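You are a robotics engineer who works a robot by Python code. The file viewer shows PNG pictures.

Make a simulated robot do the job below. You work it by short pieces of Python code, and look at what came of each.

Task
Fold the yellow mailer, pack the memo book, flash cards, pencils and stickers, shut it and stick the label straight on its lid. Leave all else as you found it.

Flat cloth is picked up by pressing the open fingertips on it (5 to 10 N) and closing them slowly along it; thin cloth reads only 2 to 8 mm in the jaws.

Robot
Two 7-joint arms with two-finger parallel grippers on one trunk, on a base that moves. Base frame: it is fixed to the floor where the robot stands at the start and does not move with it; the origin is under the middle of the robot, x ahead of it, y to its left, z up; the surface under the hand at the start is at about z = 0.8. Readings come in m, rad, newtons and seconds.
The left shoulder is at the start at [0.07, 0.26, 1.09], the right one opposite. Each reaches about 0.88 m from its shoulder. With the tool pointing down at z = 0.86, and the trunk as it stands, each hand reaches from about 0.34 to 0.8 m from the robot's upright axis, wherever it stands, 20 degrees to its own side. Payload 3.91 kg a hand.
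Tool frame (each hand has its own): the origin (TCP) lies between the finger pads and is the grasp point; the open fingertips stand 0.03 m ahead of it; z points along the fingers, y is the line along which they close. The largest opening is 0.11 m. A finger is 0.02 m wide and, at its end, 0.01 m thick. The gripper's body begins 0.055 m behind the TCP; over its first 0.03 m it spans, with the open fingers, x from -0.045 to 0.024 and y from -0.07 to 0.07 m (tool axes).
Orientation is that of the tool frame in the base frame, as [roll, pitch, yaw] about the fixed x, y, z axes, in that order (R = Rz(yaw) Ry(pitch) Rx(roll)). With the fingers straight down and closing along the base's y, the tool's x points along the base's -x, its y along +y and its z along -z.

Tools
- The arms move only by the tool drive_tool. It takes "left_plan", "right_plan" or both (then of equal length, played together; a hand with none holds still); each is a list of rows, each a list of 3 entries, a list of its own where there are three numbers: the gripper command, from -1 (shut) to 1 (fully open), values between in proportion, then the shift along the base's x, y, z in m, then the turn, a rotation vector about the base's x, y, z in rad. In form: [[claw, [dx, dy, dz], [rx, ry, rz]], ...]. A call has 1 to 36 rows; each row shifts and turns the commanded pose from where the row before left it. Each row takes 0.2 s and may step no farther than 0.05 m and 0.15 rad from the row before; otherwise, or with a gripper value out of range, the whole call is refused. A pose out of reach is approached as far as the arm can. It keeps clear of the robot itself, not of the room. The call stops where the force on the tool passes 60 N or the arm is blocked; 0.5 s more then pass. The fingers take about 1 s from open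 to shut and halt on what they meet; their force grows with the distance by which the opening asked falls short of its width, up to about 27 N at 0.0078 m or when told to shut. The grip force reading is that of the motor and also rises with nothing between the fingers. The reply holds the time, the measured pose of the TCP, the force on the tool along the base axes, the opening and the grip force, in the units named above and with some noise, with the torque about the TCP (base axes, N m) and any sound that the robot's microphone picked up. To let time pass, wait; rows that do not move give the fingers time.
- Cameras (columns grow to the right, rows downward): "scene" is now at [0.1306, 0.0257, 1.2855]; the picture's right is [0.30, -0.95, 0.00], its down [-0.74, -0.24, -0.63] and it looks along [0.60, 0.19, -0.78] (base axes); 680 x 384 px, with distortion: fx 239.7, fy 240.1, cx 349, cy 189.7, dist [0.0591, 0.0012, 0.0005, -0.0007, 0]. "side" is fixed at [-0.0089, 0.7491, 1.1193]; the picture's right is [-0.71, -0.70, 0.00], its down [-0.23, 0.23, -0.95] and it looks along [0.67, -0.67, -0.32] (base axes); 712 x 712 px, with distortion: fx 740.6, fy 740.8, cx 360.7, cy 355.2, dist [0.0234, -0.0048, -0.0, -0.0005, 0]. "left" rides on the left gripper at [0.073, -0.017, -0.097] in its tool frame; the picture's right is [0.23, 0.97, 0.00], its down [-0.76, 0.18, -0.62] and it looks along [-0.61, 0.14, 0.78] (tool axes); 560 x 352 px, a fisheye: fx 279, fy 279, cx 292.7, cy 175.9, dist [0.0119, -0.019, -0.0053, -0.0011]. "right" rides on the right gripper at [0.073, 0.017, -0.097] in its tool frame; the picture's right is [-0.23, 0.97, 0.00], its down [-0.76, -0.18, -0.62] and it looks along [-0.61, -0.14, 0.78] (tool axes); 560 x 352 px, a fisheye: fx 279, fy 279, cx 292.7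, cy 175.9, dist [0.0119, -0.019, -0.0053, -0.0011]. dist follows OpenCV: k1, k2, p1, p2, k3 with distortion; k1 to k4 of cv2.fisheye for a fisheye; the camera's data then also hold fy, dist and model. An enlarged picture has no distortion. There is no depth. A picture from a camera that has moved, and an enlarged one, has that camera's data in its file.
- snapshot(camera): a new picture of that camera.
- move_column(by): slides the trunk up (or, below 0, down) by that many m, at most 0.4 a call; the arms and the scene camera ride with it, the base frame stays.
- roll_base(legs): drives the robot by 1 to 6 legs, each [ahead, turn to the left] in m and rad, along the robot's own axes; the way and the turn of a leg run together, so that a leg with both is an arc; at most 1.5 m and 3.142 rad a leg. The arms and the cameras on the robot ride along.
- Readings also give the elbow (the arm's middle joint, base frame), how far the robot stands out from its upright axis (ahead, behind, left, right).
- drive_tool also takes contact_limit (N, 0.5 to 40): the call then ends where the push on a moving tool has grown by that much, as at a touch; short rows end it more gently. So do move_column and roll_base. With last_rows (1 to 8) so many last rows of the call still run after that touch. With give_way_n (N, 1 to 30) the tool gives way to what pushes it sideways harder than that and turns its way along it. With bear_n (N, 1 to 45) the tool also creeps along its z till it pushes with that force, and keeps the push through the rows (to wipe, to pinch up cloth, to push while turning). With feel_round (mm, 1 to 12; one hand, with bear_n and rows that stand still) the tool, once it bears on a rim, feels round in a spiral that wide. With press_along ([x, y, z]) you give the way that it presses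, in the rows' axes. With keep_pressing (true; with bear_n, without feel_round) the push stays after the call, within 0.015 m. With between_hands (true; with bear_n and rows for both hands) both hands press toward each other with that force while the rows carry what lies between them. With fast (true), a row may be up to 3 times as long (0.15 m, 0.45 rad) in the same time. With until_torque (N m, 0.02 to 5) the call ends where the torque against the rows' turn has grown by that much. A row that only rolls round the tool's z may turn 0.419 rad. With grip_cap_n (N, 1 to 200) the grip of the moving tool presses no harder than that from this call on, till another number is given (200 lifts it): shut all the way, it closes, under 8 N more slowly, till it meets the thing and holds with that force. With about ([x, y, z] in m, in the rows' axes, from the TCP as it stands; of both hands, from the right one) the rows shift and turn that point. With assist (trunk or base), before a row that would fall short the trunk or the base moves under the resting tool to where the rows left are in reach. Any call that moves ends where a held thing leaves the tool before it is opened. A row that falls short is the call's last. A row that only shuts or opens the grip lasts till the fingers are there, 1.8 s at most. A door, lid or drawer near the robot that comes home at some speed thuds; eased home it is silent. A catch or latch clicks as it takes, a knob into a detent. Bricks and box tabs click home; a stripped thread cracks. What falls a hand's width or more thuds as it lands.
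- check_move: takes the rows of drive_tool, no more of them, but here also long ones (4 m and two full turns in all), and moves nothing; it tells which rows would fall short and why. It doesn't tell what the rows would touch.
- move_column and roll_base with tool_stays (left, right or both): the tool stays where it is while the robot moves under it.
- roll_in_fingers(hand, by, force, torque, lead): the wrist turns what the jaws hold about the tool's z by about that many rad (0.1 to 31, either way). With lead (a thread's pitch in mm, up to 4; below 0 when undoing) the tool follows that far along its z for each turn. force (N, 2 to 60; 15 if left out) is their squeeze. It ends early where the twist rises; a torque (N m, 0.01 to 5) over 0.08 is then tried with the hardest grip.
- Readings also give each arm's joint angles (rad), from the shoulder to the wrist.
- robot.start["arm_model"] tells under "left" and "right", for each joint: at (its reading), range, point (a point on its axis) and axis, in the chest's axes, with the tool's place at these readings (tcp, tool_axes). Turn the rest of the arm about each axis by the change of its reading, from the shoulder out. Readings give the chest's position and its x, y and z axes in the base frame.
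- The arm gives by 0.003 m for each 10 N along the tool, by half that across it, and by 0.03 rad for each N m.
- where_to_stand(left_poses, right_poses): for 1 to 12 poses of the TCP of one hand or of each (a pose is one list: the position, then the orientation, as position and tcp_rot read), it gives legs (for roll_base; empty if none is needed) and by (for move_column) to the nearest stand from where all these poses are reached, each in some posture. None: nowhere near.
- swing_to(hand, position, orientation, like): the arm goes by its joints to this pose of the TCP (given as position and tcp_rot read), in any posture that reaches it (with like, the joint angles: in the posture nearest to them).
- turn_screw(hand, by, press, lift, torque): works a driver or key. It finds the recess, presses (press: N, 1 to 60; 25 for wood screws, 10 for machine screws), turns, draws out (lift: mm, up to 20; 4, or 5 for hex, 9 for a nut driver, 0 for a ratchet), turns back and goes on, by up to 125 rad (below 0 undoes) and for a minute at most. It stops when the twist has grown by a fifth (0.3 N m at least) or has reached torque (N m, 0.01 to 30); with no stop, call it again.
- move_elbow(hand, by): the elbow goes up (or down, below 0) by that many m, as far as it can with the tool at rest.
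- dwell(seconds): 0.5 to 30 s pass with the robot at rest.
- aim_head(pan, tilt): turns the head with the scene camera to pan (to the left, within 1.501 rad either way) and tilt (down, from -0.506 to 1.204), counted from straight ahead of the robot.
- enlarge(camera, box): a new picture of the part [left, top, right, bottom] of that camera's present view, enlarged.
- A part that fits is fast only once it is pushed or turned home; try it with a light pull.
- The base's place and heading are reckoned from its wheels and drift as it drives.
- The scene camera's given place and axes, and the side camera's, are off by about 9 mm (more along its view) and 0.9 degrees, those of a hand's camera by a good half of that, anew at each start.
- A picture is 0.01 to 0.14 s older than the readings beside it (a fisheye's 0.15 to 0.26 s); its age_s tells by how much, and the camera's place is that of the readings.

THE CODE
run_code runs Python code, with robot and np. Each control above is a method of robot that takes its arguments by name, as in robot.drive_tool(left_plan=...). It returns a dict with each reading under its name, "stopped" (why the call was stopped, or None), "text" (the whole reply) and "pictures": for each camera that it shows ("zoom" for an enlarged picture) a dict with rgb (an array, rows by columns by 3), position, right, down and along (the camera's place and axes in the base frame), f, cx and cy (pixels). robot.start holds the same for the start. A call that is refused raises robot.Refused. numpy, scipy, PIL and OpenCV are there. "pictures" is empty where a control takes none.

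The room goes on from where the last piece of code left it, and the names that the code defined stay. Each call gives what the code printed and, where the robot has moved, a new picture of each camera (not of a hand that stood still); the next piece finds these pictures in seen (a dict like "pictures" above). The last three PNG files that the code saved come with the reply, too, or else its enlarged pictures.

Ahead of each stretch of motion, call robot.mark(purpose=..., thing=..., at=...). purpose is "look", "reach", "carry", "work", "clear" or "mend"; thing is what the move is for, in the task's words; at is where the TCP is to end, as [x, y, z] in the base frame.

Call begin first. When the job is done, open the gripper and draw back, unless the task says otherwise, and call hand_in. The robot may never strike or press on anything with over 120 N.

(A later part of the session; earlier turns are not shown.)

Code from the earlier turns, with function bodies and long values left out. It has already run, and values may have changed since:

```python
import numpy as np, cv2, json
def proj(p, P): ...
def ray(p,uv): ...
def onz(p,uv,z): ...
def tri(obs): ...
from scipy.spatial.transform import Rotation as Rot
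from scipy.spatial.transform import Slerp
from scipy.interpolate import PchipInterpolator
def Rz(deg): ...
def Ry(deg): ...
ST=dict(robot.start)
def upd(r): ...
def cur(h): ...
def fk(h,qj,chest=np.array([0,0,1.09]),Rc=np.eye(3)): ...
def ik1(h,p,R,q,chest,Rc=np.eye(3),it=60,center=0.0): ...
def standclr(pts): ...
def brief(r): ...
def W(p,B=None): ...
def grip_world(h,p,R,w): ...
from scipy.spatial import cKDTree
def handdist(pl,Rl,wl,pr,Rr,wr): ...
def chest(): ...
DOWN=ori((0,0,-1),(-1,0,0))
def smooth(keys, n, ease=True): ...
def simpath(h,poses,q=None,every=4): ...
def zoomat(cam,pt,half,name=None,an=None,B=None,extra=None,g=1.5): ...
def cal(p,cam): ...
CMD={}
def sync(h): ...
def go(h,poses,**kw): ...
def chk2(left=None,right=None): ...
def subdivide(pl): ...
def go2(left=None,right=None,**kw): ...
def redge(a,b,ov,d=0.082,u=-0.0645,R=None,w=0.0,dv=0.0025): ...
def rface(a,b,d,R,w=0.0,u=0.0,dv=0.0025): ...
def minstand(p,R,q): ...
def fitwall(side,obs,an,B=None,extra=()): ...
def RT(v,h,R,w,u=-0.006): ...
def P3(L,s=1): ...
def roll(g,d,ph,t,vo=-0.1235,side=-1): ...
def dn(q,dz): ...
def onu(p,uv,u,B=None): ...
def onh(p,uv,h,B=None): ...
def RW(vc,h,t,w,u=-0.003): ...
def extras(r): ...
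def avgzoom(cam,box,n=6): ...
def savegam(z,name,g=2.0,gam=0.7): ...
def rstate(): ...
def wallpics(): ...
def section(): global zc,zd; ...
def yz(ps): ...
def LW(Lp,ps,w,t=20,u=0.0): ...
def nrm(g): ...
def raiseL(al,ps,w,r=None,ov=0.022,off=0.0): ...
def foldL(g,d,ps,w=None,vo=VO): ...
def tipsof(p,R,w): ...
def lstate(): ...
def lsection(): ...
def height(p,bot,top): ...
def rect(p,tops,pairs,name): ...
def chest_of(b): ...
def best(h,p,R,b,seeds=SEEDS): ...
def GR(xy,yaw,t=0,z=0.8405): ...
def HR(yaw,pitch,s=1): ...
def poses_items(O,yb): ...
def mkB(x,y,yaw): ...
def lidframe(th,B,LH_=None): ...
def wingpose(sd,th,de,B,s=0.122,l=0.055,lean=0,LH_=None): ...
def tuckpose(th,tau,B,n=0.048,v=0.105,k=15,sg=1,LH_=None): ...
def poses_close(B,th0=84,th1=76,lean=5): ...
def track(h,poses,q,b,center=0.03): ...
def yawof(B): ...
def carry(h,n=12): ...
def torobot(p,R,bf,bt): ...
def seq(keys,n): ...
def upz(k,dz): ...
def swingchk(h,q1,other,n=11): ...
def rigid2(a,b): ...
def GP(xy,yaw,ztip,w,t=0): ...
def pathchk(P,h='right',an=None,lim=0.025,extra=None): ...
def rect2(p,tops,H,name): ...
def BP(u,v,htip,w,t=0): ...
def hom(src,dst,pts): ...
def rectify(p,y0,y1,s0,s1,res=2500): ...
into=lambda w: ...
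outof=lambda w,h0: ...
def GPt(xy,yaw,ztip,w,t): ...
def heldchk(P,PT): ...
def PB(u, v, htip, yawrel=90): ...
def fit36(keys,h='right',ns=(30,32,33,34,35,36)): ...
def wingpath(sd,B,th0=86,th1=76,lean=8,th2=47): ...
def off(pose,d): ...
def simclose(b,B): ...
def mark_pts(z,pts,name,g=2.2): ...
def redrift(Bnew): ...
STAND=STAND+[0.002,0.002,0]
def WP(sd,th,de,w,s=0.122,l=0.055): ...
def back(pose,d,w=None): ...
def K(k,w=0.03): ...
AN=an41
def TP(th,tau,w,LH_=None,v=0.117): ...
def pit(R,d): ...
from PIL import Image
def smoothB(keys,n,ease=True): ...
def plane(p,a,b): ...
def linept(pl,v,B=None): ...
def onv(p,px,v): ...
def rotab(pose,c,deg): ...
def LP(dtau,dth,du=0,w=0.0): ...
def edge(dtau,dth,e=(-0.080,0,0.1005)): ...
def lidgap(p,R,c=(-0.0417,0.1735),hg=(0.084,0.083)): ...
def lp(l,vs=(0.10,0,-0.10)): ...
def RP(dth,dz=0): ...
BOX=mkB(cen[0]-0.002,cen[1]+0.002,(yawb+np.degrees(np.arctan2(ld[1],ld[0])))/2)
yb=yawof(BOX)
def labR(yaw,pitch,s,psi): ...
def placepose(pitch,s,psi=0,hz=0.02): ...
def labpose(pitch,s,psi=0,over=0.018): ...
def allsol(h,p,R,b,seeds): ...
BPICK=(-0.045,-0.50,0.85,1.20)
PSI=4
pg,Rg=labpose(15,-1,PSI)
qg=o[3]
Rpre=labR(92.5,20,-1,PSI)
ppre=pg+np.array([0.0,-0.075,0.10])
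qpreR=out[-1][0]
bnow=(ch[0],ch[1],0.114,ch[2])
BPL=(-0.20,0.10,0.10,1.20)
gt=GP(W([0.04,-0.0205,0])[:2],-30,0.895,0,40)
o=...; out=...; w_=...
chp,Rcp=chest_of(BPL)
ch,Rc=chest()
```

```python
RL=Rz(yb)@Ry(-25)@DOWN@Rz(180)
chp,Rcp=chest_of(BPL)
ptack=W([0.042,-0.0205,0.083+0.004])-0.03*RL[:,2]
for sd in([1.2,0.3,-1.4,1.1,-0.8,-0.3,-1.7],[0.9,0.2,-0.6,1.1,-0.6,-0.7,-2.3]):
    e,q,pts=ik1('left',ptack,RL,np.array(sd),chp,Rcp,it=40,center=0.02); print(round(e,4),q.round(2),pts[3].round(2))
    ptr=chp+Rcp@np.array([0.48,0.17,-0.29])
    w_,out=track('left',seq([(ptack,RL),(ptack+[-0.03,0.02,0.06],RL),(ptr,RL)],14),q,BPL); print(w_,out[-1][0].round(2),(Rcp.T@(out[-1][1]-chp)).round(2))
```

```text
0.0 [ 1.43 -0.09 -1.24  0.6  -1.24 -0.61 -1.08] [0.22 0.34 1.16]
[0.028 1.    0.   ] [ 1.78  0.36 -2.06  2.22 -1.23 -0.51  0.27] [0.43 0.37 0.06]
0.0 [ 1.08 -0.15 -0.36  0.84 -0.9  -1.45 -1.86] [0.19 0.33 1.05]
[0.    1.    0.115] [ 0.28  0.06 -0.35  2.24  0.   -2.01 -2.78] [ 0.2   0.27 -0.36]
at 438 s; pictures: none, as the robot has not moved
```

```python
RLr=Rz(-30)@Ry(-35)@DOWN@Rz(180)
ch,Rc=chest()
e,qtl,pts=ik1('left',ch+Rc@np.array([0.48,0.17,-0.29]),Rc@RLr,np.array([1.1,0.6,-1.5,1.9,-0.6,-0.4,-1.2]),ch,Rc,it=40,center=0.03); print(e,qtl.round(2),(Rc.T@(pts[3]-ch)).round(2))
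sync('right')
def jpath(h,qs,n,w):
    ch,Rc=chest(); qs=np.array(qs); s=np.r_[0,np.cumsum(np.linalg.norm(np.diff(qs,axis=0),axis=1))]; s/=s[-1]
    t=np.linspace(0,1,n+1)[1:]; f=PchipInterpolator(s,qs)
    return [fk(h,f(a),ch,Rc)[:2]+(w,) for a in t]
pl,Rl=CMD['left']; pr,Rr=CMD['right']
tl=fk('left',qtl,ch,Rc); tr=fk('right',qpreR,ch,Rc)
RmL=Slerp([0,1],Rot.from_matrix([Rl,tl[1]])); RmR=Slerp([0,1],Rot.from_matrix([Rr,tr[1]]))
print(np.degrees(Rot.from_matrix(tl[1]@Rl.T).magnitude()),np.degrees(Rot.from_matrix(tr[1]@Rr.T).magnitude()), tl[0],tr[0])
keysL=[(pl,Rl,0.009),(pl+[0,0.0,0.06],RmL(0.15).as_matrix(),0.005),(tl[0],tl[1],0.0)]
keysR=[(pr,Rr,0.0),(pr+[0,-0.005,0.07],RmR(0.03).as_matrix(),0.0),(np.array([0.48,0.07,1.17]),RmR(0.3).as_matrix(),0.01),(np.array([0.53,-0.12,1.235]),RmR(0.65).as_matrix(),0.02),(tr[0],tr[1],0.03)]
PLf=smooth(keysL,26); PRt=smooth(keysR,26)
anC=dict(AN); anC.update(lid=90,dR=90,dL=90,tk=90,B=90,F=86)
print(chk2(left=PLf,right=PRt)); pathchk(PLf,'left',anC,lim=0.03); pathchk(PRt,'right',anC,lim=0.01)
simpath('right',PRt,every=3); simpath('left',PLf,every=4)
print(min(handdist(*a,*b) for a,b in zip(PLf,PRt)), len(subdivide({'left':PLf,'right':PRt})['left']))
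```

```text
1.2235176725677988e-06 [ 1.43  0.72 -1.64  2.29 -1.14 -0.7  -0.69] [ 0.37  0.49 -0.05]
70.9906635377553 103.63370346986314 [0.3858 0.337  1.1382] [ 0.5797 -0.3197  1.2155]
every row is in reach
arm-stand,hand-stand,joint margin,err [0.532 0.425 0.021 0.   ] q [ 1.67  0.67 -2.01  2.29 -0.86 -0.7  -0.69] elb [0.26 0.63 1.45] {}
arm-stand,hand-stand,joint margin,err [0.195 0.116 0.218 0.   ] q [ 1.2   1.32 -1.49  1.36 -0.22  0.73 -0.35] elb [ 0.19 -0.48  1.39] {}
2 e 0.000 [ 1.19  0.12 -1.64  1.43 -1.11 -0.52  1.94] elb [ 0.38 -0.11  1.28] wr [0.41 0.14 1.17] stand 0.22
5 e 0.000 [ 1.32  0.2  -1.62  1.69 -1.22 -0.55  2.02] elb [ 0.39 -0.14  1.33] wr [0.4  0.11 1.24] stand 0.26
8 e 0.000 [ 1.49  0.38 -1.63  1.94 -1.24 -0.54  1.95] elb [ 0.4  -0.21  1.4 ] wr [0.39 0.05 1.31] stand 0.26
11 e 0.000 [ 1.56  0.65 -1.61  2.11 -1.1  -0.56  1.58] elb [ 0.37 -0.3   1.42] wr [ 0.4  -0.04  1.34] stand 0.25
14 e 0.000 [ 1.49  1.02 -1.52  2.14 -0.81 -0.45  0.91] elb [ 0.29 -0.42  1.41] wr [ 0.41 -0.15  1.36] stand 0.25
17 e 0.000 [ 1.36  1.26 -1.48  2.   -0.5  -0.14  0.32] elb [ 0.21 -0.47  1.4 ] wr [ 0.42 -0.26  1.34] stand 0.24
20 e 0.000 [ 1.28  1.35 -1.48  1.77 -0.33  0.24 -0.04] elb [ 0.18 -0.49  1.4 ] wr [ 0.44 -0.36  1.32] stand 0.22
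23 e 0.000 [ 1.22  1.34 -1.49  1.51 -0.24  0.57 -0.26] elb [ 0.18 -0.48  1.39] wr [ 0.47 -0.43  1.29] stand 0.21
25 e 0.000 [ 1.2   1.32 -1.49  1.36 -0.22  0.73 -0.35] elb [ 0.19 -0.48  1.39] wr [ 0.48 -0.47  1.28] stand 0.20
3 e 0.000 [ 0.91  0.49 -2.54  0.67  1.42  0.74 -0.99] elb [0.2  0.57 1.2 ] wr [0.36 0.57 1.  ] 
7 e 0.000 [ 1.25  0.73 -2.52  1.41  0.77  0.57 -1.56] elb [0.21 0.65 1.31] wr [0.34 0.56 1.06] 
11 e 0.000 [ 1.42  0.89 -2.4   1.8   0.34  0.22 -1.69] elb [0.18 0.69 1.37] wr [0.32 0.53 1.14] 
15 e 0.000 [ 1.51  0.96 -2.22  2.06 -0.02 -0.2  -1.59] elb [0.17 0.7  1.39] wr [0.3  0.49 1.21] 
19 e 0.000 [ 1.57  0.89 -2.08  2.21 -0.37 -0.52 -1.27] elb [0.19 0.68 1.41] wr [0.29 0.44 1.26] 
23 e 0.000 [ 1.65  0.74 -2.02  2.28 -0.72 -0.68 -0.85] elb [0.24 0.65 1.44] wr [0.29 0.39 1.29] 
25 e 0.000 [ 1.67  0.67 -2.01  2.29 -0.86 -0.7  -0.69] elb [0.26 0.63 1.45] wr [0.29 0.38 1.29] 
0.12056760843671618 26
at 438 s; pictures: scene, side
```

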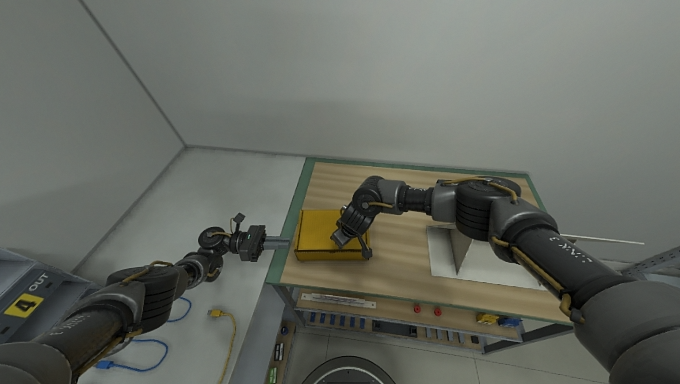

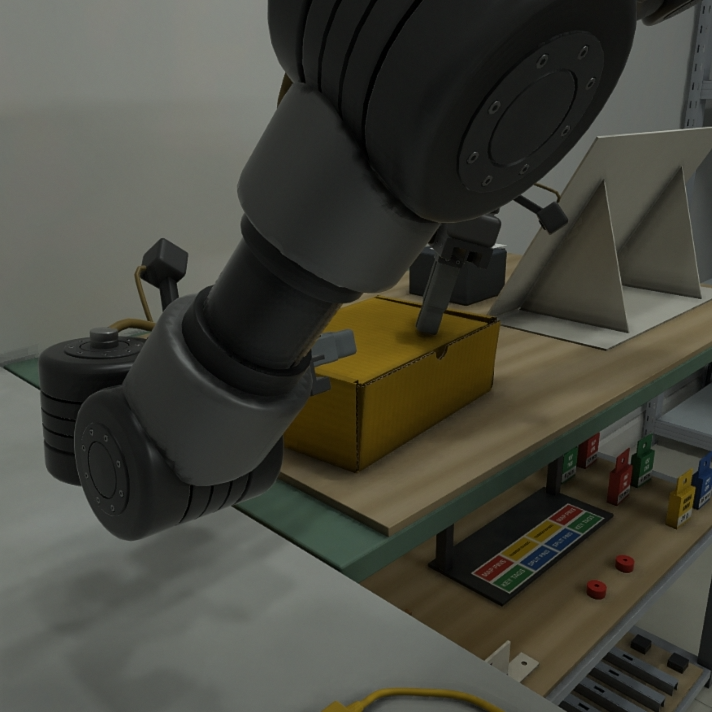

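```python
def tonow(pose,b,w=0.0): return torobot(pose[0],pose[1],b,bnow)+(w,)
lift=(pg+[0,-0.03,0.06],Rg)
pp,Rp=placepose(15,-1,PSI); prep=(pp+[-0.02,0,0.06],Rp)
A=[PRt[i] for i in(2,5,8,11,14,17,20,25)]+[tonow((pg-0.03*Rg[:,2],Rg),BPICK),tonow((pg,Rg),BPICK),tonow(lift,BPICK)]
for BP_ in[(-0.20,0.10,0.10,1.20),(-0.20,0.10,0.0,1.22),(-0.24,0.10,0.10,1.20),(-0.16,0.10,0.10,1.25),(-0.20,0.10,0.20,1.22)]:
    Cc=smooth([tonow(lift,BPICK),tonow(prep,BP_)],10)
    Bk=[tonow((pp,Rp),BP_),tonow((pp-[0,0,0.01],Rp),BP_),tonow((pp-0.05*BOX['R'][:,0]-[0,0,0.005],Rp),BP_),tonow((pp-0.08*BOX['R'][:,0]+[0,0,0.0],Rp),BP_)]
    print(BP_,chk2(right=A+Cc+Bk)[:260])
    w_,out=track('right',[a[:2] for a in smooth([tonow(lift,BPICK),tonow(prep,BP_)],20)+Bk],np.array([1.0,1.1,-1.35,1.2,-0.1,0.75,-0.4]),bnow); print(w_,out[-4][0].round(2),(Rc.T@(out[-4][1]-ch)).round(2),out[-1][0].round(2))
```

```text
(-0.2, 0.1, 0.1, 1.2) every row is in reach
[0.093 0.158 0.   ] [ 0.68 -0.05 -1.27  1.49  1.11 -0.91 -1.43] [ 0.31 -0.21 -0.29] [ 0.47 -0.12 -1.23  1.72  1.37 -0.78 -1.86]
(-0.2, 0.1, 0.0, 1.22) every row is in reach
[0.109 0.149 0.   ] [ 0.75 -0.1  -1.43  1.35  0.96 -0.92 -1.15] [ 0.33 -0.19 -0.27] [ 0.62 -0.12 -1.49  1.57  1.36 -0.89 -1.57]
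(-0.24, 0.1, 0.1, 1.2) every row is in reach
[0.05  0.162 0.   ] [ 0.89  0.03 -1.48  1.38  0.9  -1.04 -0.96] [ 0.37 -0.24 -0.24] [ 0.74 -0.02 -1.5   1.59  1.42 -1.01 -1.52]
(-0.16, 0.1, 0.1, 1.25) every row is in reach
[0.209 0.132 0.   ] [ 0.44 -0.11 -1.13  1.5   1.07 -0.68 -1.57] [ 0.24 -0.19 -0.33] [ 0.26 -0.13 -1.17  1.72  1.24 -0.58 -1.84]
(-0.2, 0.1, 0.2, 1.22) every row is in reach
[0.124 0.149 0.   ] [ 0.53 -0.02 -1.07  1.56  1.11 -0.78 -1.58] [ 0.27 -0.22 -0.32] [ 0.33 -0.09 -1.06  1.79  1.29 -0.66 -1.92]
at 438 s; pictures: scene, side
```

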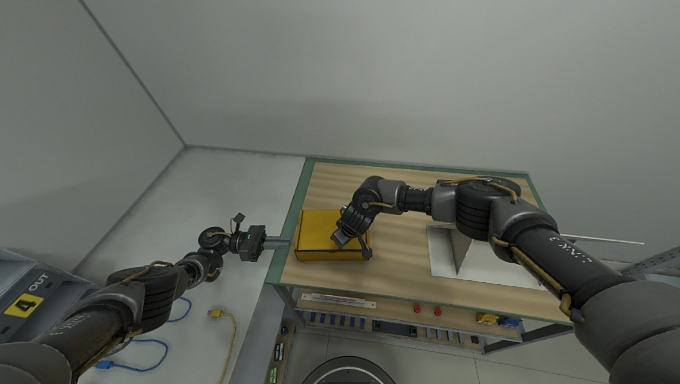

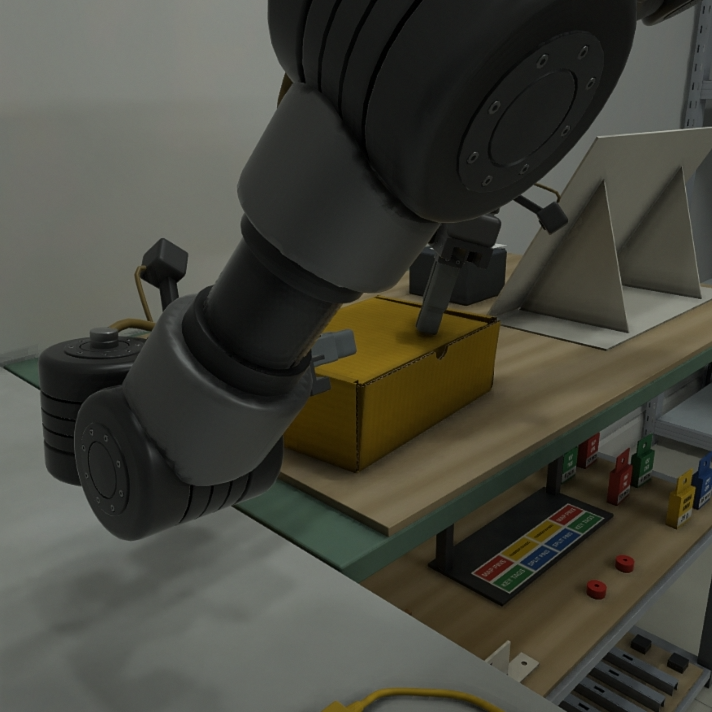

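```python
robot.mark(purpose='reach',thing='label',at=[float(a) for a in ppre])
r=go2(left=PLf,right=PRt)
print({k:r[k] for k in('stands out','chest position')})
zH=zoomat('scene',W([-0.0,0,0.06]),62,'z1.png')
zS=zoomat('side',W([0,0,0.05]),170,'z2.png')
zLab=zoomat('scene',[0.725,-0.23,0.87],40,'z3.png',g=1.1)
```

```text
stopped: None
left [0.3858 0.3356 1.1397] err mm [ 0.  -1.4  1.5] rot err [-0.2 -0.1 -0.2] open 0.0 gf 21.0
right [ 0.5767 -0.3207  1.2138] err mm [-3.  -1.  -1.7] rot err [ 0.1  0.2 -0.2] open 0.0289 gf 0.2
   left F [0.6, 0.1, 0.1] T [-0.01, 0.01, 0.01] q [ 1.78  0.61 -2.18  2.3  -0.71 -0.69 -0.68] elb [0.26 0.61 1.48] 
   right F [-0.5, 0.6, -0.3] T [0.01, 0.02, 0.01] q [ 1.22  1.32 -1.52  1.36 -0.2   0.74 -0.34] elb [ 0.18 -0.48  1.39] 
{'stands out': [0.626, 0.284, 0.537, 0.693], 'chest position': [-0.0717, 0.1137, 1.4274]}
at 444 s; pictures: scene, right, left, side, z1.png, z2.png, z3.png
```

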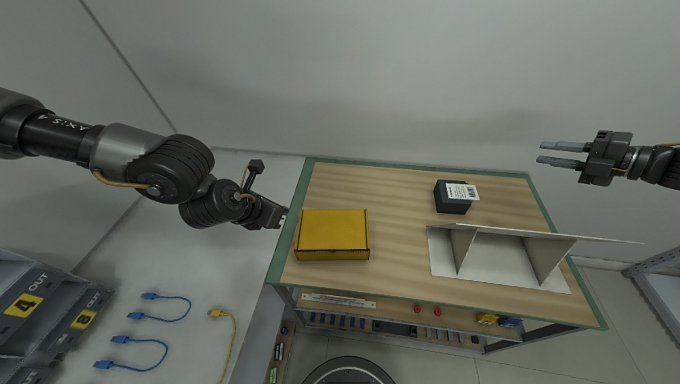

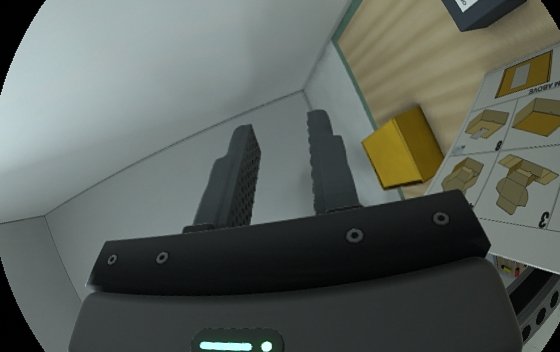

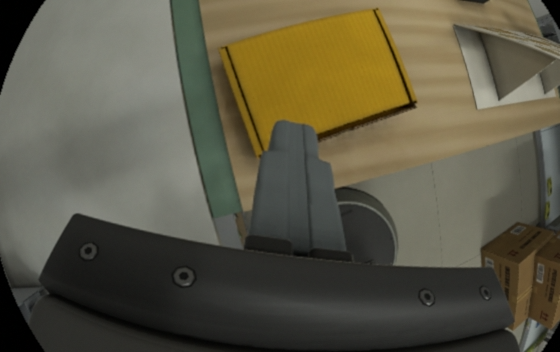

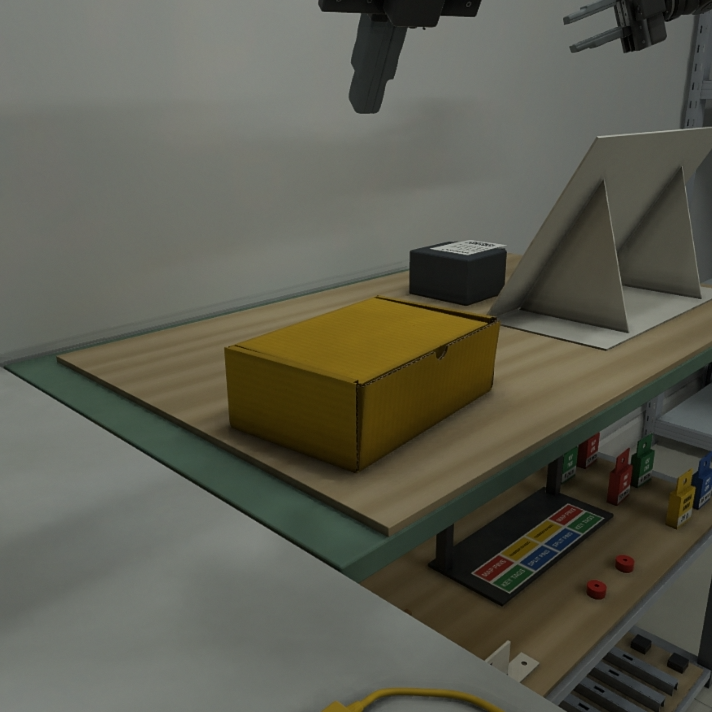

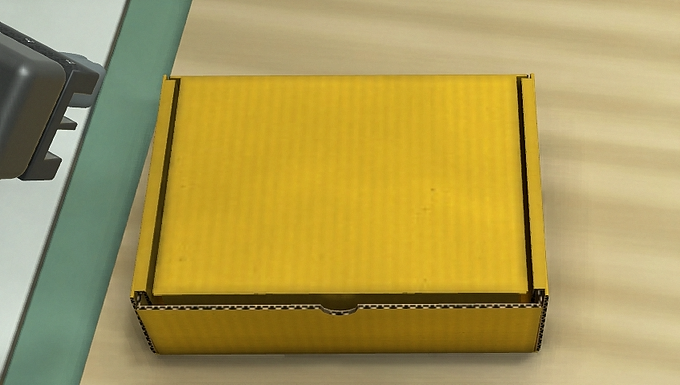

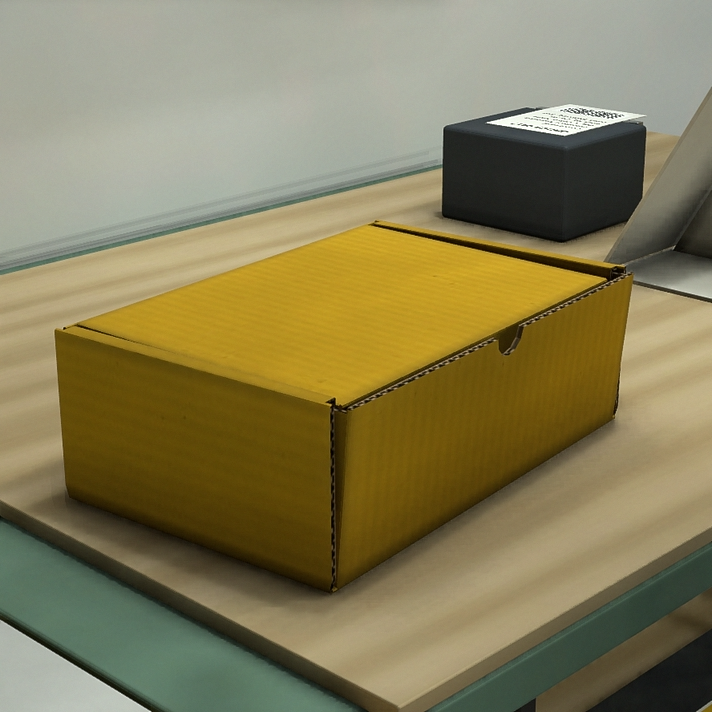

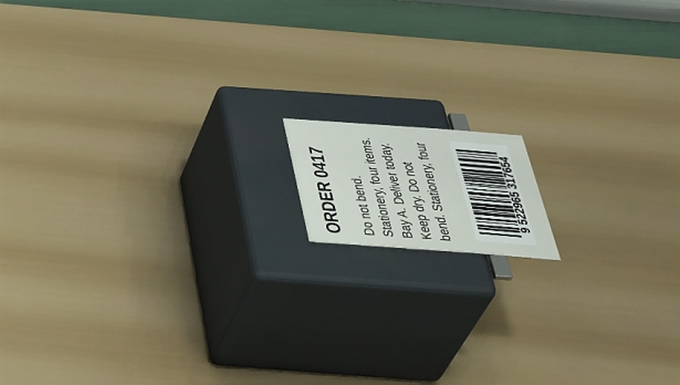

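```python
zp=avgzoom('right',[440,30,560,150],4); savegam(zp,'z1.png',1.5,0.8)
zp2=avgzoom('right',[400,40,560,280],4); savegam(zp2,'z2.png',1.5,0.8)
zLabS=zoomat('side',[0.725,-0.23,0.87],62,'z3.png',g=1.3)
LABc=np.array([onz(zLab,px,0.8795) for px in((283,118),(309,241),(560,260),(522,135))]); print(LABc.round(4), np.linalg.norm(LABc-np.roll(LABc,1,0),axis=1).round(4))
BOXc=np.array([onz(zH,px,0.8112+0.0845) for px in((164,75),(535,74),(549,291),(131,293))]); print(BOXc.round(4), np.linalg.norm(BOXc-np.roll(BOXc,1,0),axis=1).round(4), BOXc.mean(0))
zH_ref,zS_ref,zLab_ref=zH,zS,zLab
```

```text
[[ 0.7642 -0.2021  0.8795]
 [ 0.6867 -0.2023  0.8795]
 [ 0.688  -0.3177  0.8795]
 [ 0.7658 -0.3179  0.8795]] [0.1158 0.0775 0.1154 0.0777]
[[0.5579 0.3592 0.8957]
 [0.5856 0.1117 0.8957]
 [0.4285 0.0954 0.8957]
 [0.401  0.3425 0.8957]] [0.1578 0.249  0.1579 0.2486] [0.4933 0.2272 0.8957]
at 444 s; pictures: z1.png, z2.png, z3.png
```

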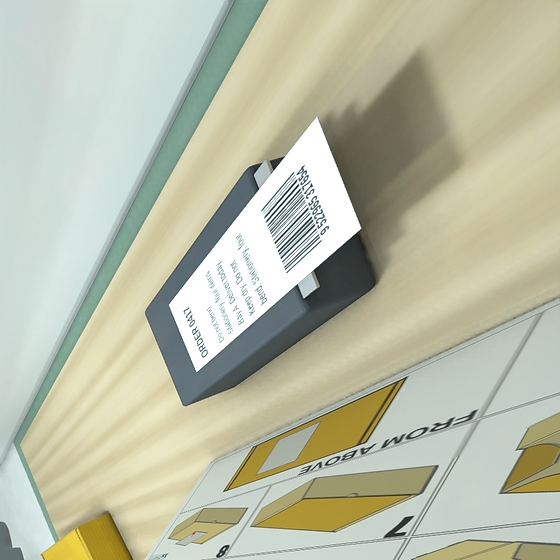

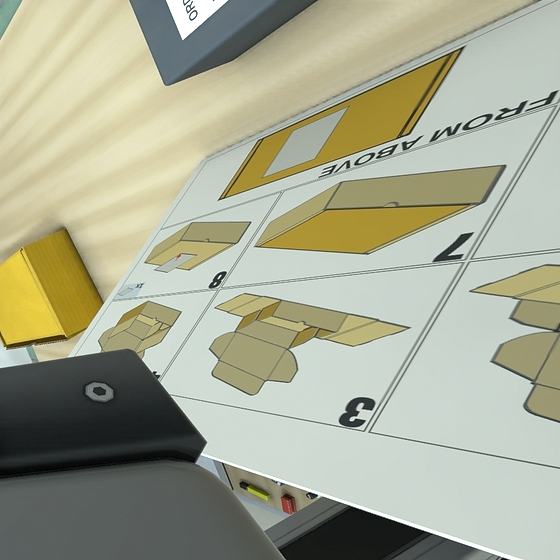

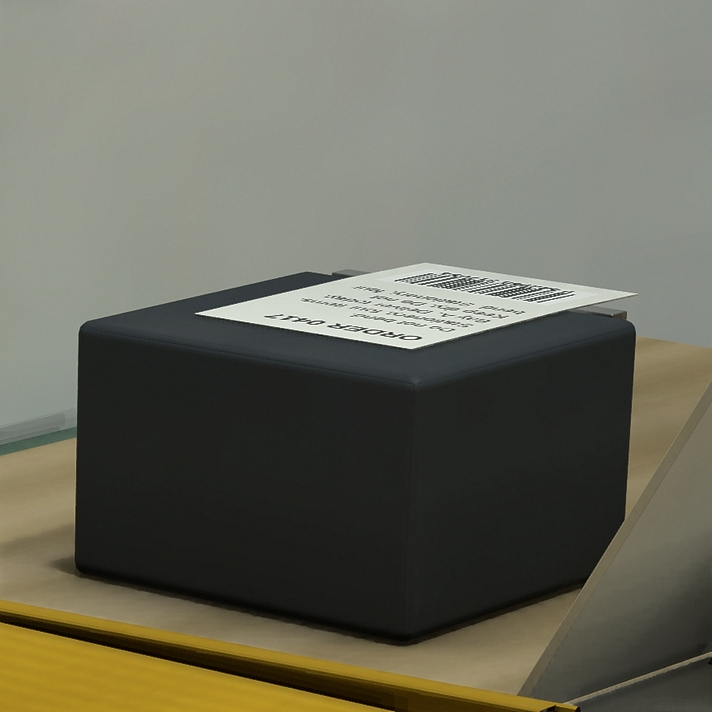

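```python
zpc=cal(zp,'right')
H_=[(283,118),(309,241),(560,260),(522,135)]; Rr_=[(168,303),(197,371),(362,230),(317,117)]; S_=[(196,314),(411,349),(639,294),(424,263)]
for i in range(4):
    print(i,'H+R',np.round(tri([(zLab,H_[i]),(zpc,Rr_[i])])[0],4),'H+S',np.round(tri([(zLab,H_[i]),(zLabS,S_[i])])[0],4),'R+S',np.round(tri([(zpc,Rr_[i]),(zLabS,S_[i])])[0],4),'R on z',onz(zpc,Rr_[i],0.8795).round(4))
Hm=cv2.getPerspectiveTransform(np.float32([(258,140),(465,46),(411,135),(219,199)]),np.float32([(-0.1235,-0.083),(0.1235,-0.083),(0.1235,0.083),(-0.1235,0.083)]))
print(cv2.perspectiveTransform(np.float32([[(292,130),(346,105),(312,158),(262,178)]]),Hm).round(4))
```

```text
0 H+R [ 0.7557 -0.1979  0.8886] H+S [ 0.7629 -0.2011  0.8814] R+S [ 0.7582 -0.1944  0.8834] R on z [ 0.7606 -0.1912  0.8795]
1 H+R [ 0.6804 -0.1991  0.8866] H+S [ 0.6857 -0.2012  0.8816] R+S [ 0.6819 -0.196   0.8828] R on z [ 0.6822 -0.1942  0.8795]
2 H+R [ 0.6803 -0.3119  0.889 ] H+S [ 0.688  -0.3169  0.8806] R+S [ 0.683  -0.3089  0.8824] R on z [ 0.6835 -0.3079  0.8795]
3 H+R [ 0.7551 -0.3107  0.8912] H+S [ 0.7666 -0.3174  0.8799] R+S [ 0.76   -0.307   0.8825] R on z [ 0.7616 -0.3059  0.8795]
[[[-0.0583 -0.0628]
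  [ 0.0135 -0.0666]
  [ 0.0131  0.0546]
  [-0.0557  0.0617]]]
at 444 s; pictures: none, as the robot has not moved
```

```python
robot.mark(purpose='reach',thing='label',at=[0.725,-0.395,0.99])
r=upd(robot.roll_base(legs=[[0,1.504]])); print(r['stopped'],r['robot x, y, heading'],r.get('sound'))
x,y,hd=r['robot x, y, heading']; tgt=np.array([-0.045,-0.51]); d=tgt-[x,y]
mh=np.arctan2(-d[1],-d[0]); dh=2*(mh-hd); Ld=np.linalg.norm(d)*(1 if abs(dh)<1e-3 else (dh/2)/np.sin(dh/2))
legs=[[-float(Ld),float(dh)],[0,float(0.85-hd-dh)]]; print(legs)
if r['stopped'] is None and abs(dh)<0.25:
    r=upd(robot.roll_base(legs=legs)); print(r['stopped'],r['robot x, y, heading'],r.get('sound'))
CMD['left']=None; CMD['right']=None
brief(r)
```

```text
None [-0.0693, 0.1124, 1.673] None
[[-0.623288781021623, -0.12636215242965454], [0, -0.6966378475703455]]
None [-0.0405, -0.512, 0.864] None
stopped: None
left [ 0.1473 -0.0356  1.139 ] rot [ 3.138 -0.612  0.332] F [-0.2, -0.8, -1.4] T [0.02, 0.0, 0.02] open 0.0 gf 20.9
    q [1.78, 0.616, -2.178, 2.295, -0.709, -0.689, -0.682] elbow [-0.13, 0.083, 1.4755]
right [ 0.7326 -0.39    1.2142] rot [-1.92   0.027  0.114] F [-0.3, 0.0, -0.4] T [-0.01, 0.02, 0.0] open 0.0289 gf 0.2
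    q [1.218, 1.326, -1.52, 1.367, -0.199, 0.731, -0.339] elbow [0.5492, -0.7743, 1.3859]
t 453.9 base [-0.0405, -0.512, 0.864] chest [-0.0376, -0.509, 1.4271]
at 454 s; pictures: scene, right, left, side
```

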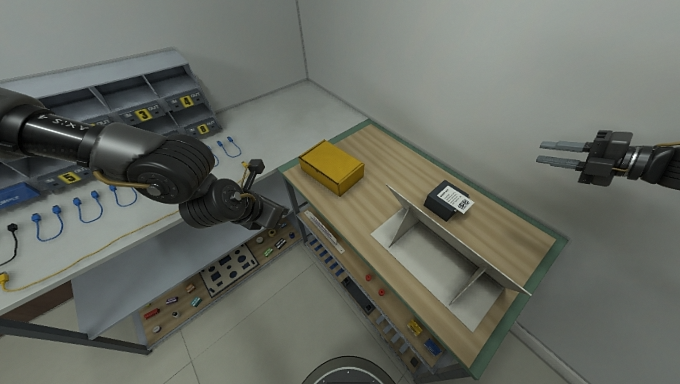

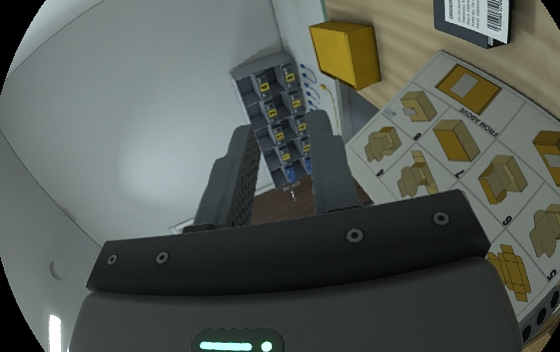

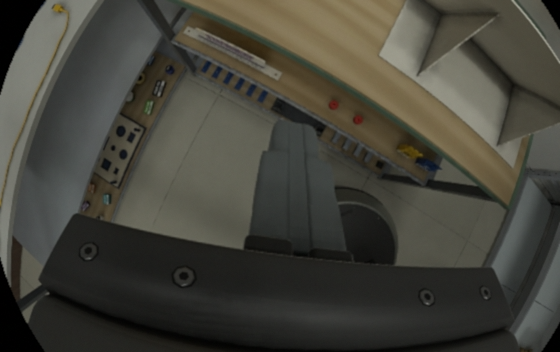

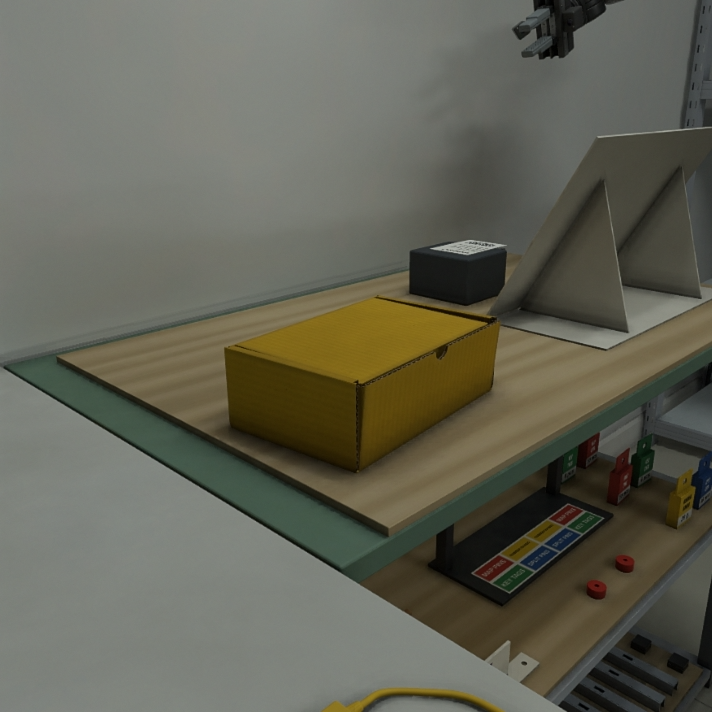

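```python
zLab=zoomat('scene',[0.725,-0.25,0.87],36,'z1.png',g=1.1)
zp=cal(avgzoom('right',[420,0,530,70],3),'right'); savegam(zp,'z2.png',1.1,1.0)
zSt=zoomat('scene',[0.48,-0.33,0.95],110,'z3.png',extra=None)
im=np.clip(zSt['rgb']*1.5,0,255).astype(np.uint8).copy()
for uv in proj(zSt,STAND): cv2.circle(im,(int(uv[0]),int(uv[1])),1,(255,0,0),-1)
Image.fromarray(im).save('z3.png')
print(zSt['position'])
```

```text
[ 0.0468 -0.3991  1.6247]
at 454 s; pictures: z1.png, z2.png, z3.png
```

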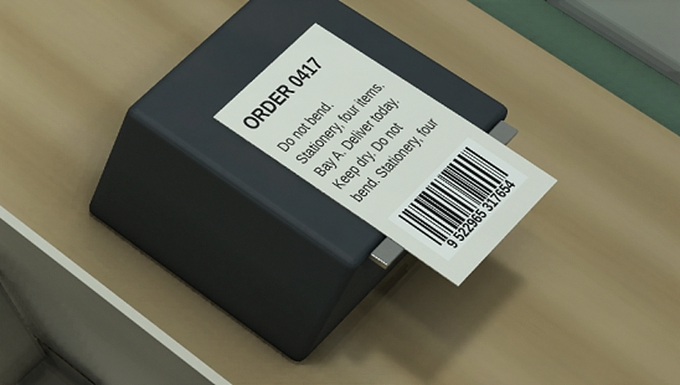

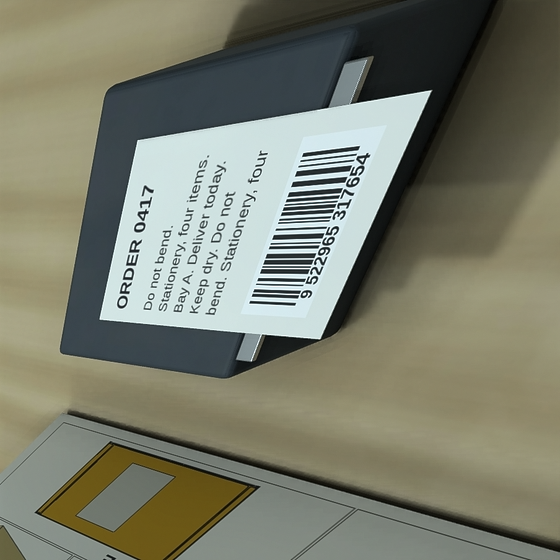

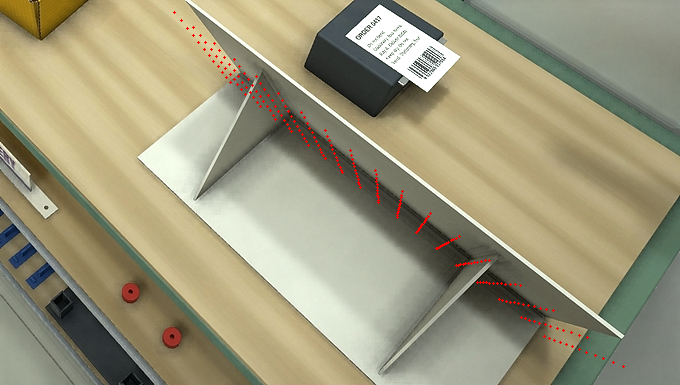

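```python
H_=[(315,23),(214,118),(458,285),(557,180)]; Rr_=[(137,140),(99,319),(321,339),(432,90)]
for i in range(4):
    print(i,'H+R',np.round(tri([(zLab,H_[i]),(zp,Rr_[i])])[0],4),'H on z',onz(zLab,H_[i],0.881).round(4),'R on z',onz(zp,Rr_[i],0.881).round(4))
print('stand top',onz(zSt,(188,1),1.071).round(3),onz(zSt,(623,336),1.071).round(3),'foot',onz(zSt,(139,157),0.81).round(3),onz(zSt,(545,318),0.81).round(3))
print('bar',onz(zp,(373,57),0.879).round(4),onz(zp,(254,361),0.879).round(4),onz(zLab,(517,131),0.879).round(4),onz(zLab,(385,267),0.879).round(4))
```

```text
0 H+R [ 0.7759 -0.1913  0.8884] H on z [ 0.7837 -0.1887  0.881 ] R on z [ 0.7749 -0.1856  0.881 ]
1 H+R [ 0.7008 -0.193   0.8863] H on z [ 0.706 -0.191  0.881] R on z [ 0.6989 -0.1892  0.881 ]
2 H+R [ 0.7042 -0.3061  0.8853] H on z [ 0.7081 -0.3053  0.881 ] R on z [ 0.7028 -0.3041  0.881 ]
3 H+R [ 0.7793 -0.3044  0.8875] H on z [ 0.7856 -0.3038  0.881 ] R on z [ 0.7787 -0.3007  0.881 ]
stand top [ 0.458 -0.117  1.071] [ 0.458 -0.536  1.071] foot [ 0.421 -0.116  0.81 ] [ 0.608 -0.537  0.81 ]
bar [ 0.7896 -0.2761  0.879 ] [ 0.6899 -0.28    0.879 ] [ 0.7983 -0.2788  0.879 ] [ 0.6955 -0.281   0.879 ]
at 454 s; pictures: none, as the robot has not moved
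```

```python
STAND=STAND+np.array([0.020,0.005,0])
LABE=np.array([0.742,-0.303,0.881]); LYAW=92.2
def labpose(pitch,s,psi=0,over=0.018,dz=0):
    R=labR(LYAW,pitch,s,psi); d=np.array([np.cos(np.radians(LYAW)),np.sin(np.radians(LYAW)),0])
    return LABE+over*d+[0,0,dz]-0.03*R[:,2],R
ch,Rc=chest(); q0=np.array(ST['right_joint angles'])
for dz in(-0.20,-0.23,-0.26):
    b=(ch[0],ch[1],0.864,ch[2]+dz); t_,Rt,pts,_=fk('right',q0,ch+[0,0,dz],Rc)
    pg,Rg=labpose(14,-1,PSI)
    w_,out=track('right',seq([(t_,Rt),(pg-0.05*Rg[:,2],Rg),(pg,Rg)],12),q0,b)
    X=np.vstack(list(grip_world('right',pg,Rg,0.024).values()))
    print(dz,t_.round(3),round(standclr(pts),3),w_,out[-1][0].round(2),out[-1][1].round(3),'hand low',X[:,2].min().round(3),'hand-stand',cKDTree(STAND).query(X)[0].min().round(3))
    print('   ',chk2(right=[torobot(p_,R_,b,(ch[0],ch[1],0.864,ch[2]))+(0.024,) for p_,R_ in seq([(t_,Rt),(pg-0.05*Rg[:,2],Rg),(pg,Rg)],12)]))
```

```text
-0.2 [ 0.733 -0.389  1.014] 0.228 [0.889 0.133 0.   ] [ 0.9   0.97 -1.35  0.92  0.02  0.85 -0.41] [ 0.554 -0.671  1.083] hand low 0.833 hand-stand 0.101
    every row is in reach
-0.23 [ 0.733 -0.389  0.984] 0.212 [0.989 0.137 0.   ] [ 0.94  1.03 -1.35  1.02 -0.02  0.8  -0.4 ] [ 0.559 -0.685  1.071] hand low 0.833 hand-stand 0.101
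    every row is in reach
-0.26 [ 0.733 -0.389  0.954] 0.199 [1.066 0.142 0.   ] [ 0.98  1.07 -1.34  1.1  -0.07  0.76 -0.38] [ 0.562 -0.698  1.058] hand low 0.833 hand-stand 0.101
    every row is in reach
at 454 s; pictures: scene, side
```

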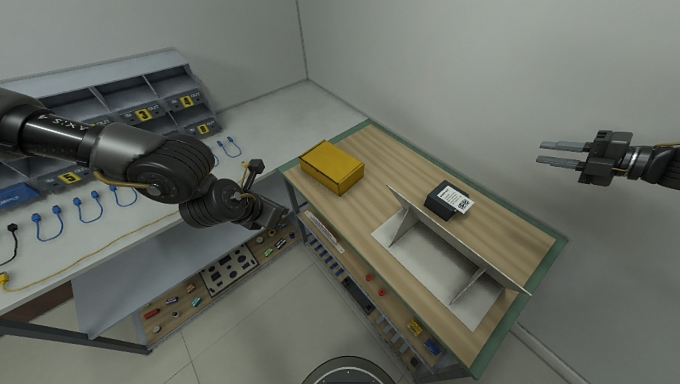

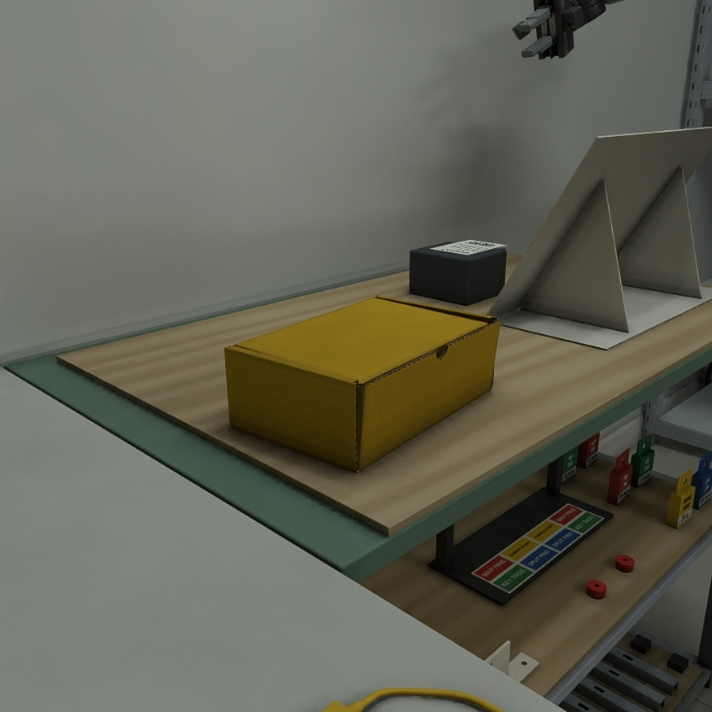

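```python
PIT=12
pg,Rg=labpose(PIT,-1,PSI); pa=pg-0.04*Rg[:,2]
robot.mark(purpose='reach',thing='label',at=[float(a) for a in pa])
r=upd(robot.move_column(by=-0.22)); brief(r); CMD['left']=None; CMD['right']=None
if r['stopped'] is None:
    p_,R_=cur('right')
    P=smooth([(p_,R_,0.03),(pa-0.012*Rg[:,2]+[0,0,0.015],Rg,0.03),(pa,Rg,0.03)],9)
    print(chk2(right=P)); pathchk(P,'right',anC,lim=0.001)
    r=go('right',P)
    zp=zoomat('right',LABE+[0,0.01,0],90,'z1.png',g=1.2)
    zLab=zoomat('scene',[0.74,-0.29,0.88],40,'z2.png',g=1.2)
    zLabS=zoomat('side',[0.725,-0.27,0.88],62,'z3.png',g=1.3)
```

```text
stopped: None
left [ 0.1473 -0.0343  0.9195] rot [ 3.139 -0.615  0.332] F [0.4, 0.8, 0.2] T [0.0, 0.01, 0.01] open 0.0 gf 21.3
    q [1.772, 0.616, -2.176, 2.292, -0.707, -0.695, -0.688] elbow [-0.1302, 0.0865, 1.2578]
right [ 0.7323 -0.387   0.9956] rot [-1.92   0.027  0.114] F [-0.1, 0.3, -0.1] T [0.01, -0.05, -0.04] open 0.0289 gf 0.2
    q [1.211, 1.325, -1.515, 1.365, -0.195, 0.731, -0.34] elbow [0.5502, -0.7715, 1.1687]
t 457.3 base [-0.0405, -0.512, 0.864] chest [-0.0394, -0.5076, 1.2087]
every row is in reach
arm-stand,hand-stand,joint margin,err [0.153 0.107 0.959 0.   ] q [ 0.89  1.06 -1.38  0.99  0.13  0.89 -0.32] elb [ 0.55 -0.7   1.08] {}
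stopped: None
right [ 0.7471 -0.3533  0.8959] err mm [-1.7 -0.2  0.4] rot err [-0.2  0.1  0.1] open 0.0289 gf 0.1
   left F [-0.6, 0.8, -0.8] T [0.0, -0.01, -0.03] q [ 1.77  0.62 -2.18  2.29 -0.71 -0.7  -0.69] elb [-0.13  0.09  1.26] 
   right F [0.3, -0.6, -0.6] T [-0.05, 0.01, -0.01] q [ 0.89  1.07 -1.4   1.    0.14  0.89 -0.31] elb [ 0.55 -0.71  1.09]
at 460 s; pictures: scene, right, left, side, z1.png, z2.png, z3.png
```

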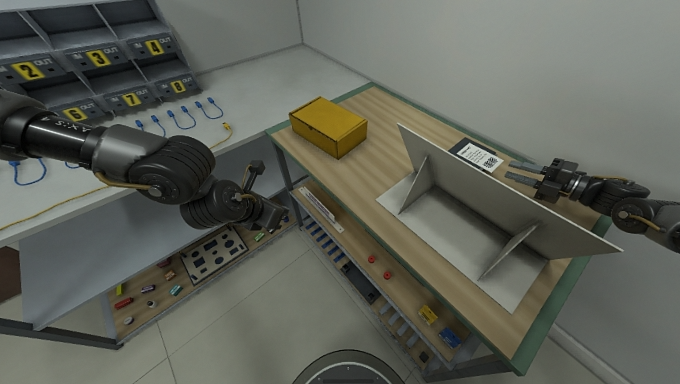

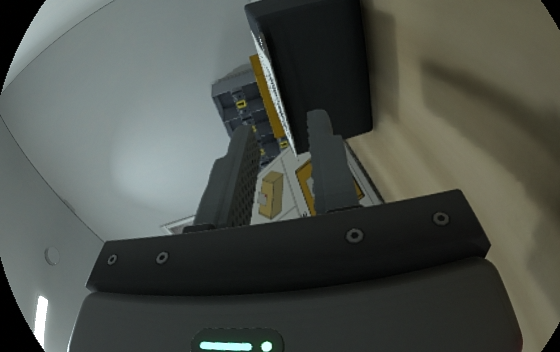

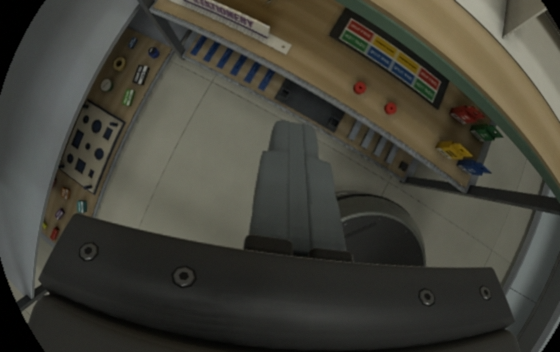

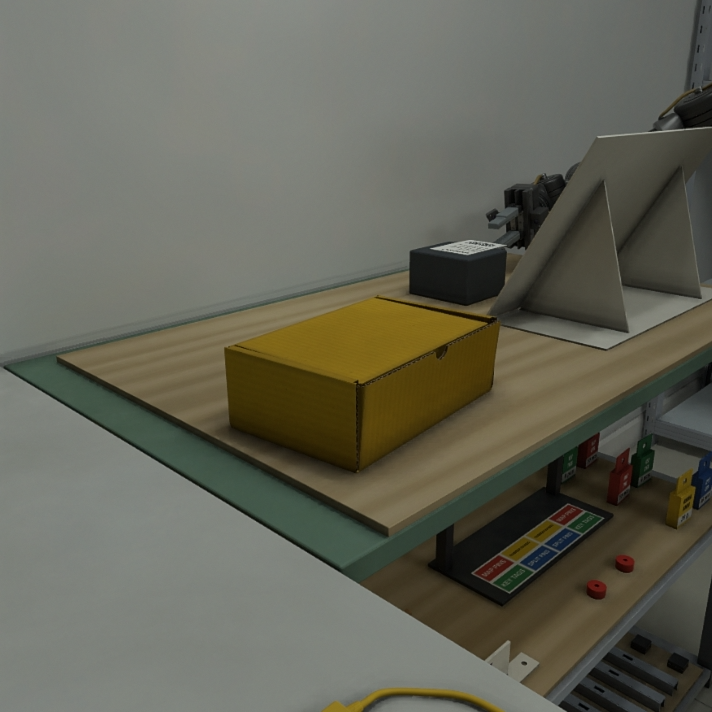

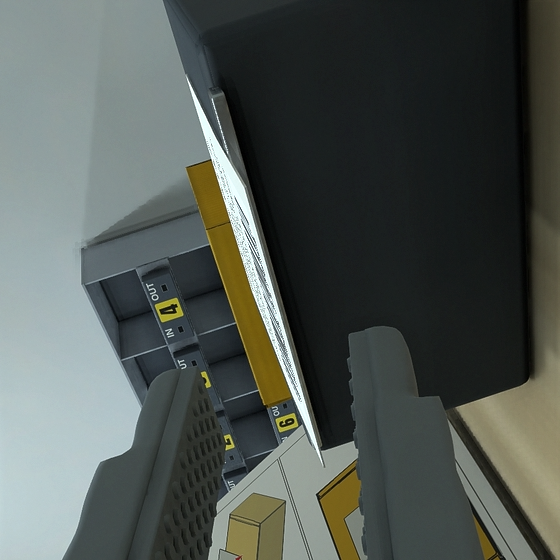

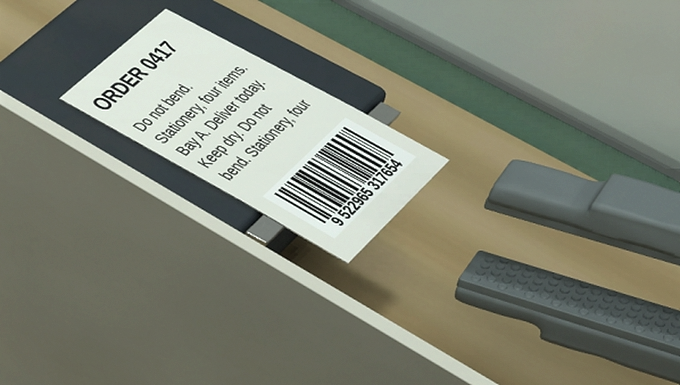

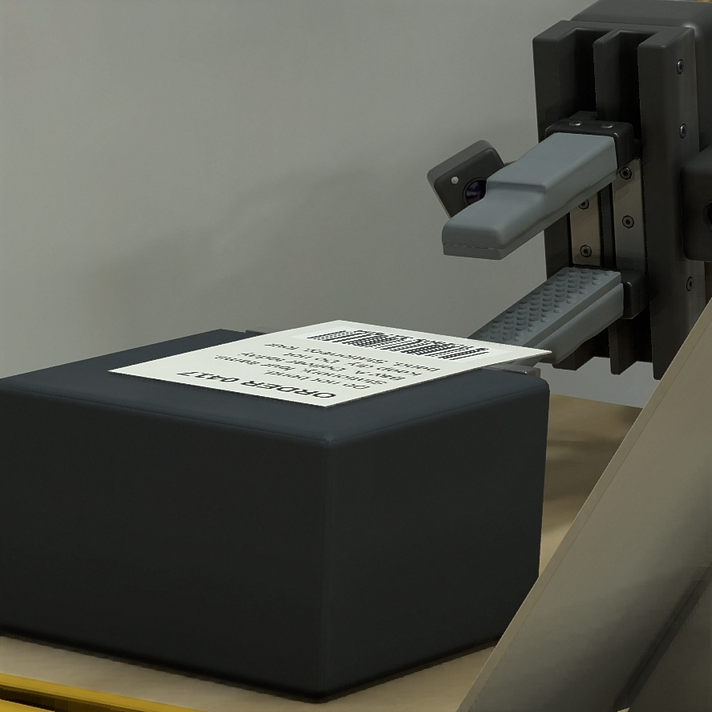

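```python
p_,R_=cur('right'); w=ST['right_opening']
def tp(x,y,z=0.03): return p_+R_@np.array([x,y,z])
print(R_.round(2))
C={'up_near':tp(-0.01,-w/2),'up_far':tp(0.01,-w/2),'lo_near':tp(-0.01,w/2),'lo_far':tp(0.01,w/2)}
for k,v in C.items(): print(k,v.round(4),proj(zLab,[v])[0].round(0),proj(zLabS,[v])[0].round(0),proj(zp,[v])[0].round(0))
def shiftcam(z,obs):
    z=dict(z); ds=[]
    for X,uv in obs:
        d=ray(z,uv); e=X-z['position']; ds.append(e-d*(e@d))
    z['position']=z['position']+np.mean(ds,0); print('shift',(np.mean(ds,0)*1000).round(1),np.std(ds,0).round(4)); return z
zA=shiftcam(zLab,[(C['up_near'],(485,208)),(C['lo_near'],(455,284)),(C['lo_far'],(478,249))])
zB=shiftcam(zLabS,[(C['up_near'],(499,261)),(C['up_far'],(442,254))])
H_=[(165,9),(60,98),(349,263),(449,160)]; S_=[(109,372),(324,406),(551,351),(337,320)]
Lc=np.array([tri([(zA,H_[i]),(zB,S_[i])])[0] for i in range(4)]); print(Lc.round(4)); print(((Lc-p_)@R_*1000).round(1))
print(proj(zp,Lc).round(0))
print('bar',[onz(zA,px,Lc[:,2].mean()-0.001).round(4) for px in((399,114),(265,240))])
```

```text
[[ 0.99  0.01 -0.11]
 [ 0.11 -0.21  0.97]
 [-0.02 -0.98 -0.21]]
up_near [ 0.7338 -0.3222  0.9039] [463. 210.] [442. 254.] [223. 444.]
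up_far [ 0.7536 -0.32    0.9035] [484. 181.] [384. 249.] [194. 361.]
lo_near [ 0.734  -0.3283  0.8756] [440. 275.] [448. 344.] [356. 419.]
lo_far [ 0.7539 -0.3261  0.8753] [460. 246.] [390. 338.] [338. 333.]
shift [-1.5  5.2 -1.3] [0.0009 0.0002 0.0013]
shift [14.5  9.6  1.3] [0.0001 0.0003 0.0002]
[[ 0.7734 -0.1846  0.8852]
 [ 0.6977 -0.1862  0.8849]
 [ 0.7001 -0.3006  0.8841]
 [ 0.7767 -0.2989  0.8843]]
[[ 44.6 -24.9 163.2]
 [-30.7 -24.9 170.1]
 [-40.8   0.1  58.8]
 [ 35.6   0.   52.1]]
[[178.  68.]
 [243. 288.]
 [316. 468.]
 [238. 180.]]
bar [array([ 0.7892, -0.274 ,  0.8836]), array([ 0.6898, -0.275 ,  0.8836])]
at 460 s; pictures: none, as the robot has not moved
```

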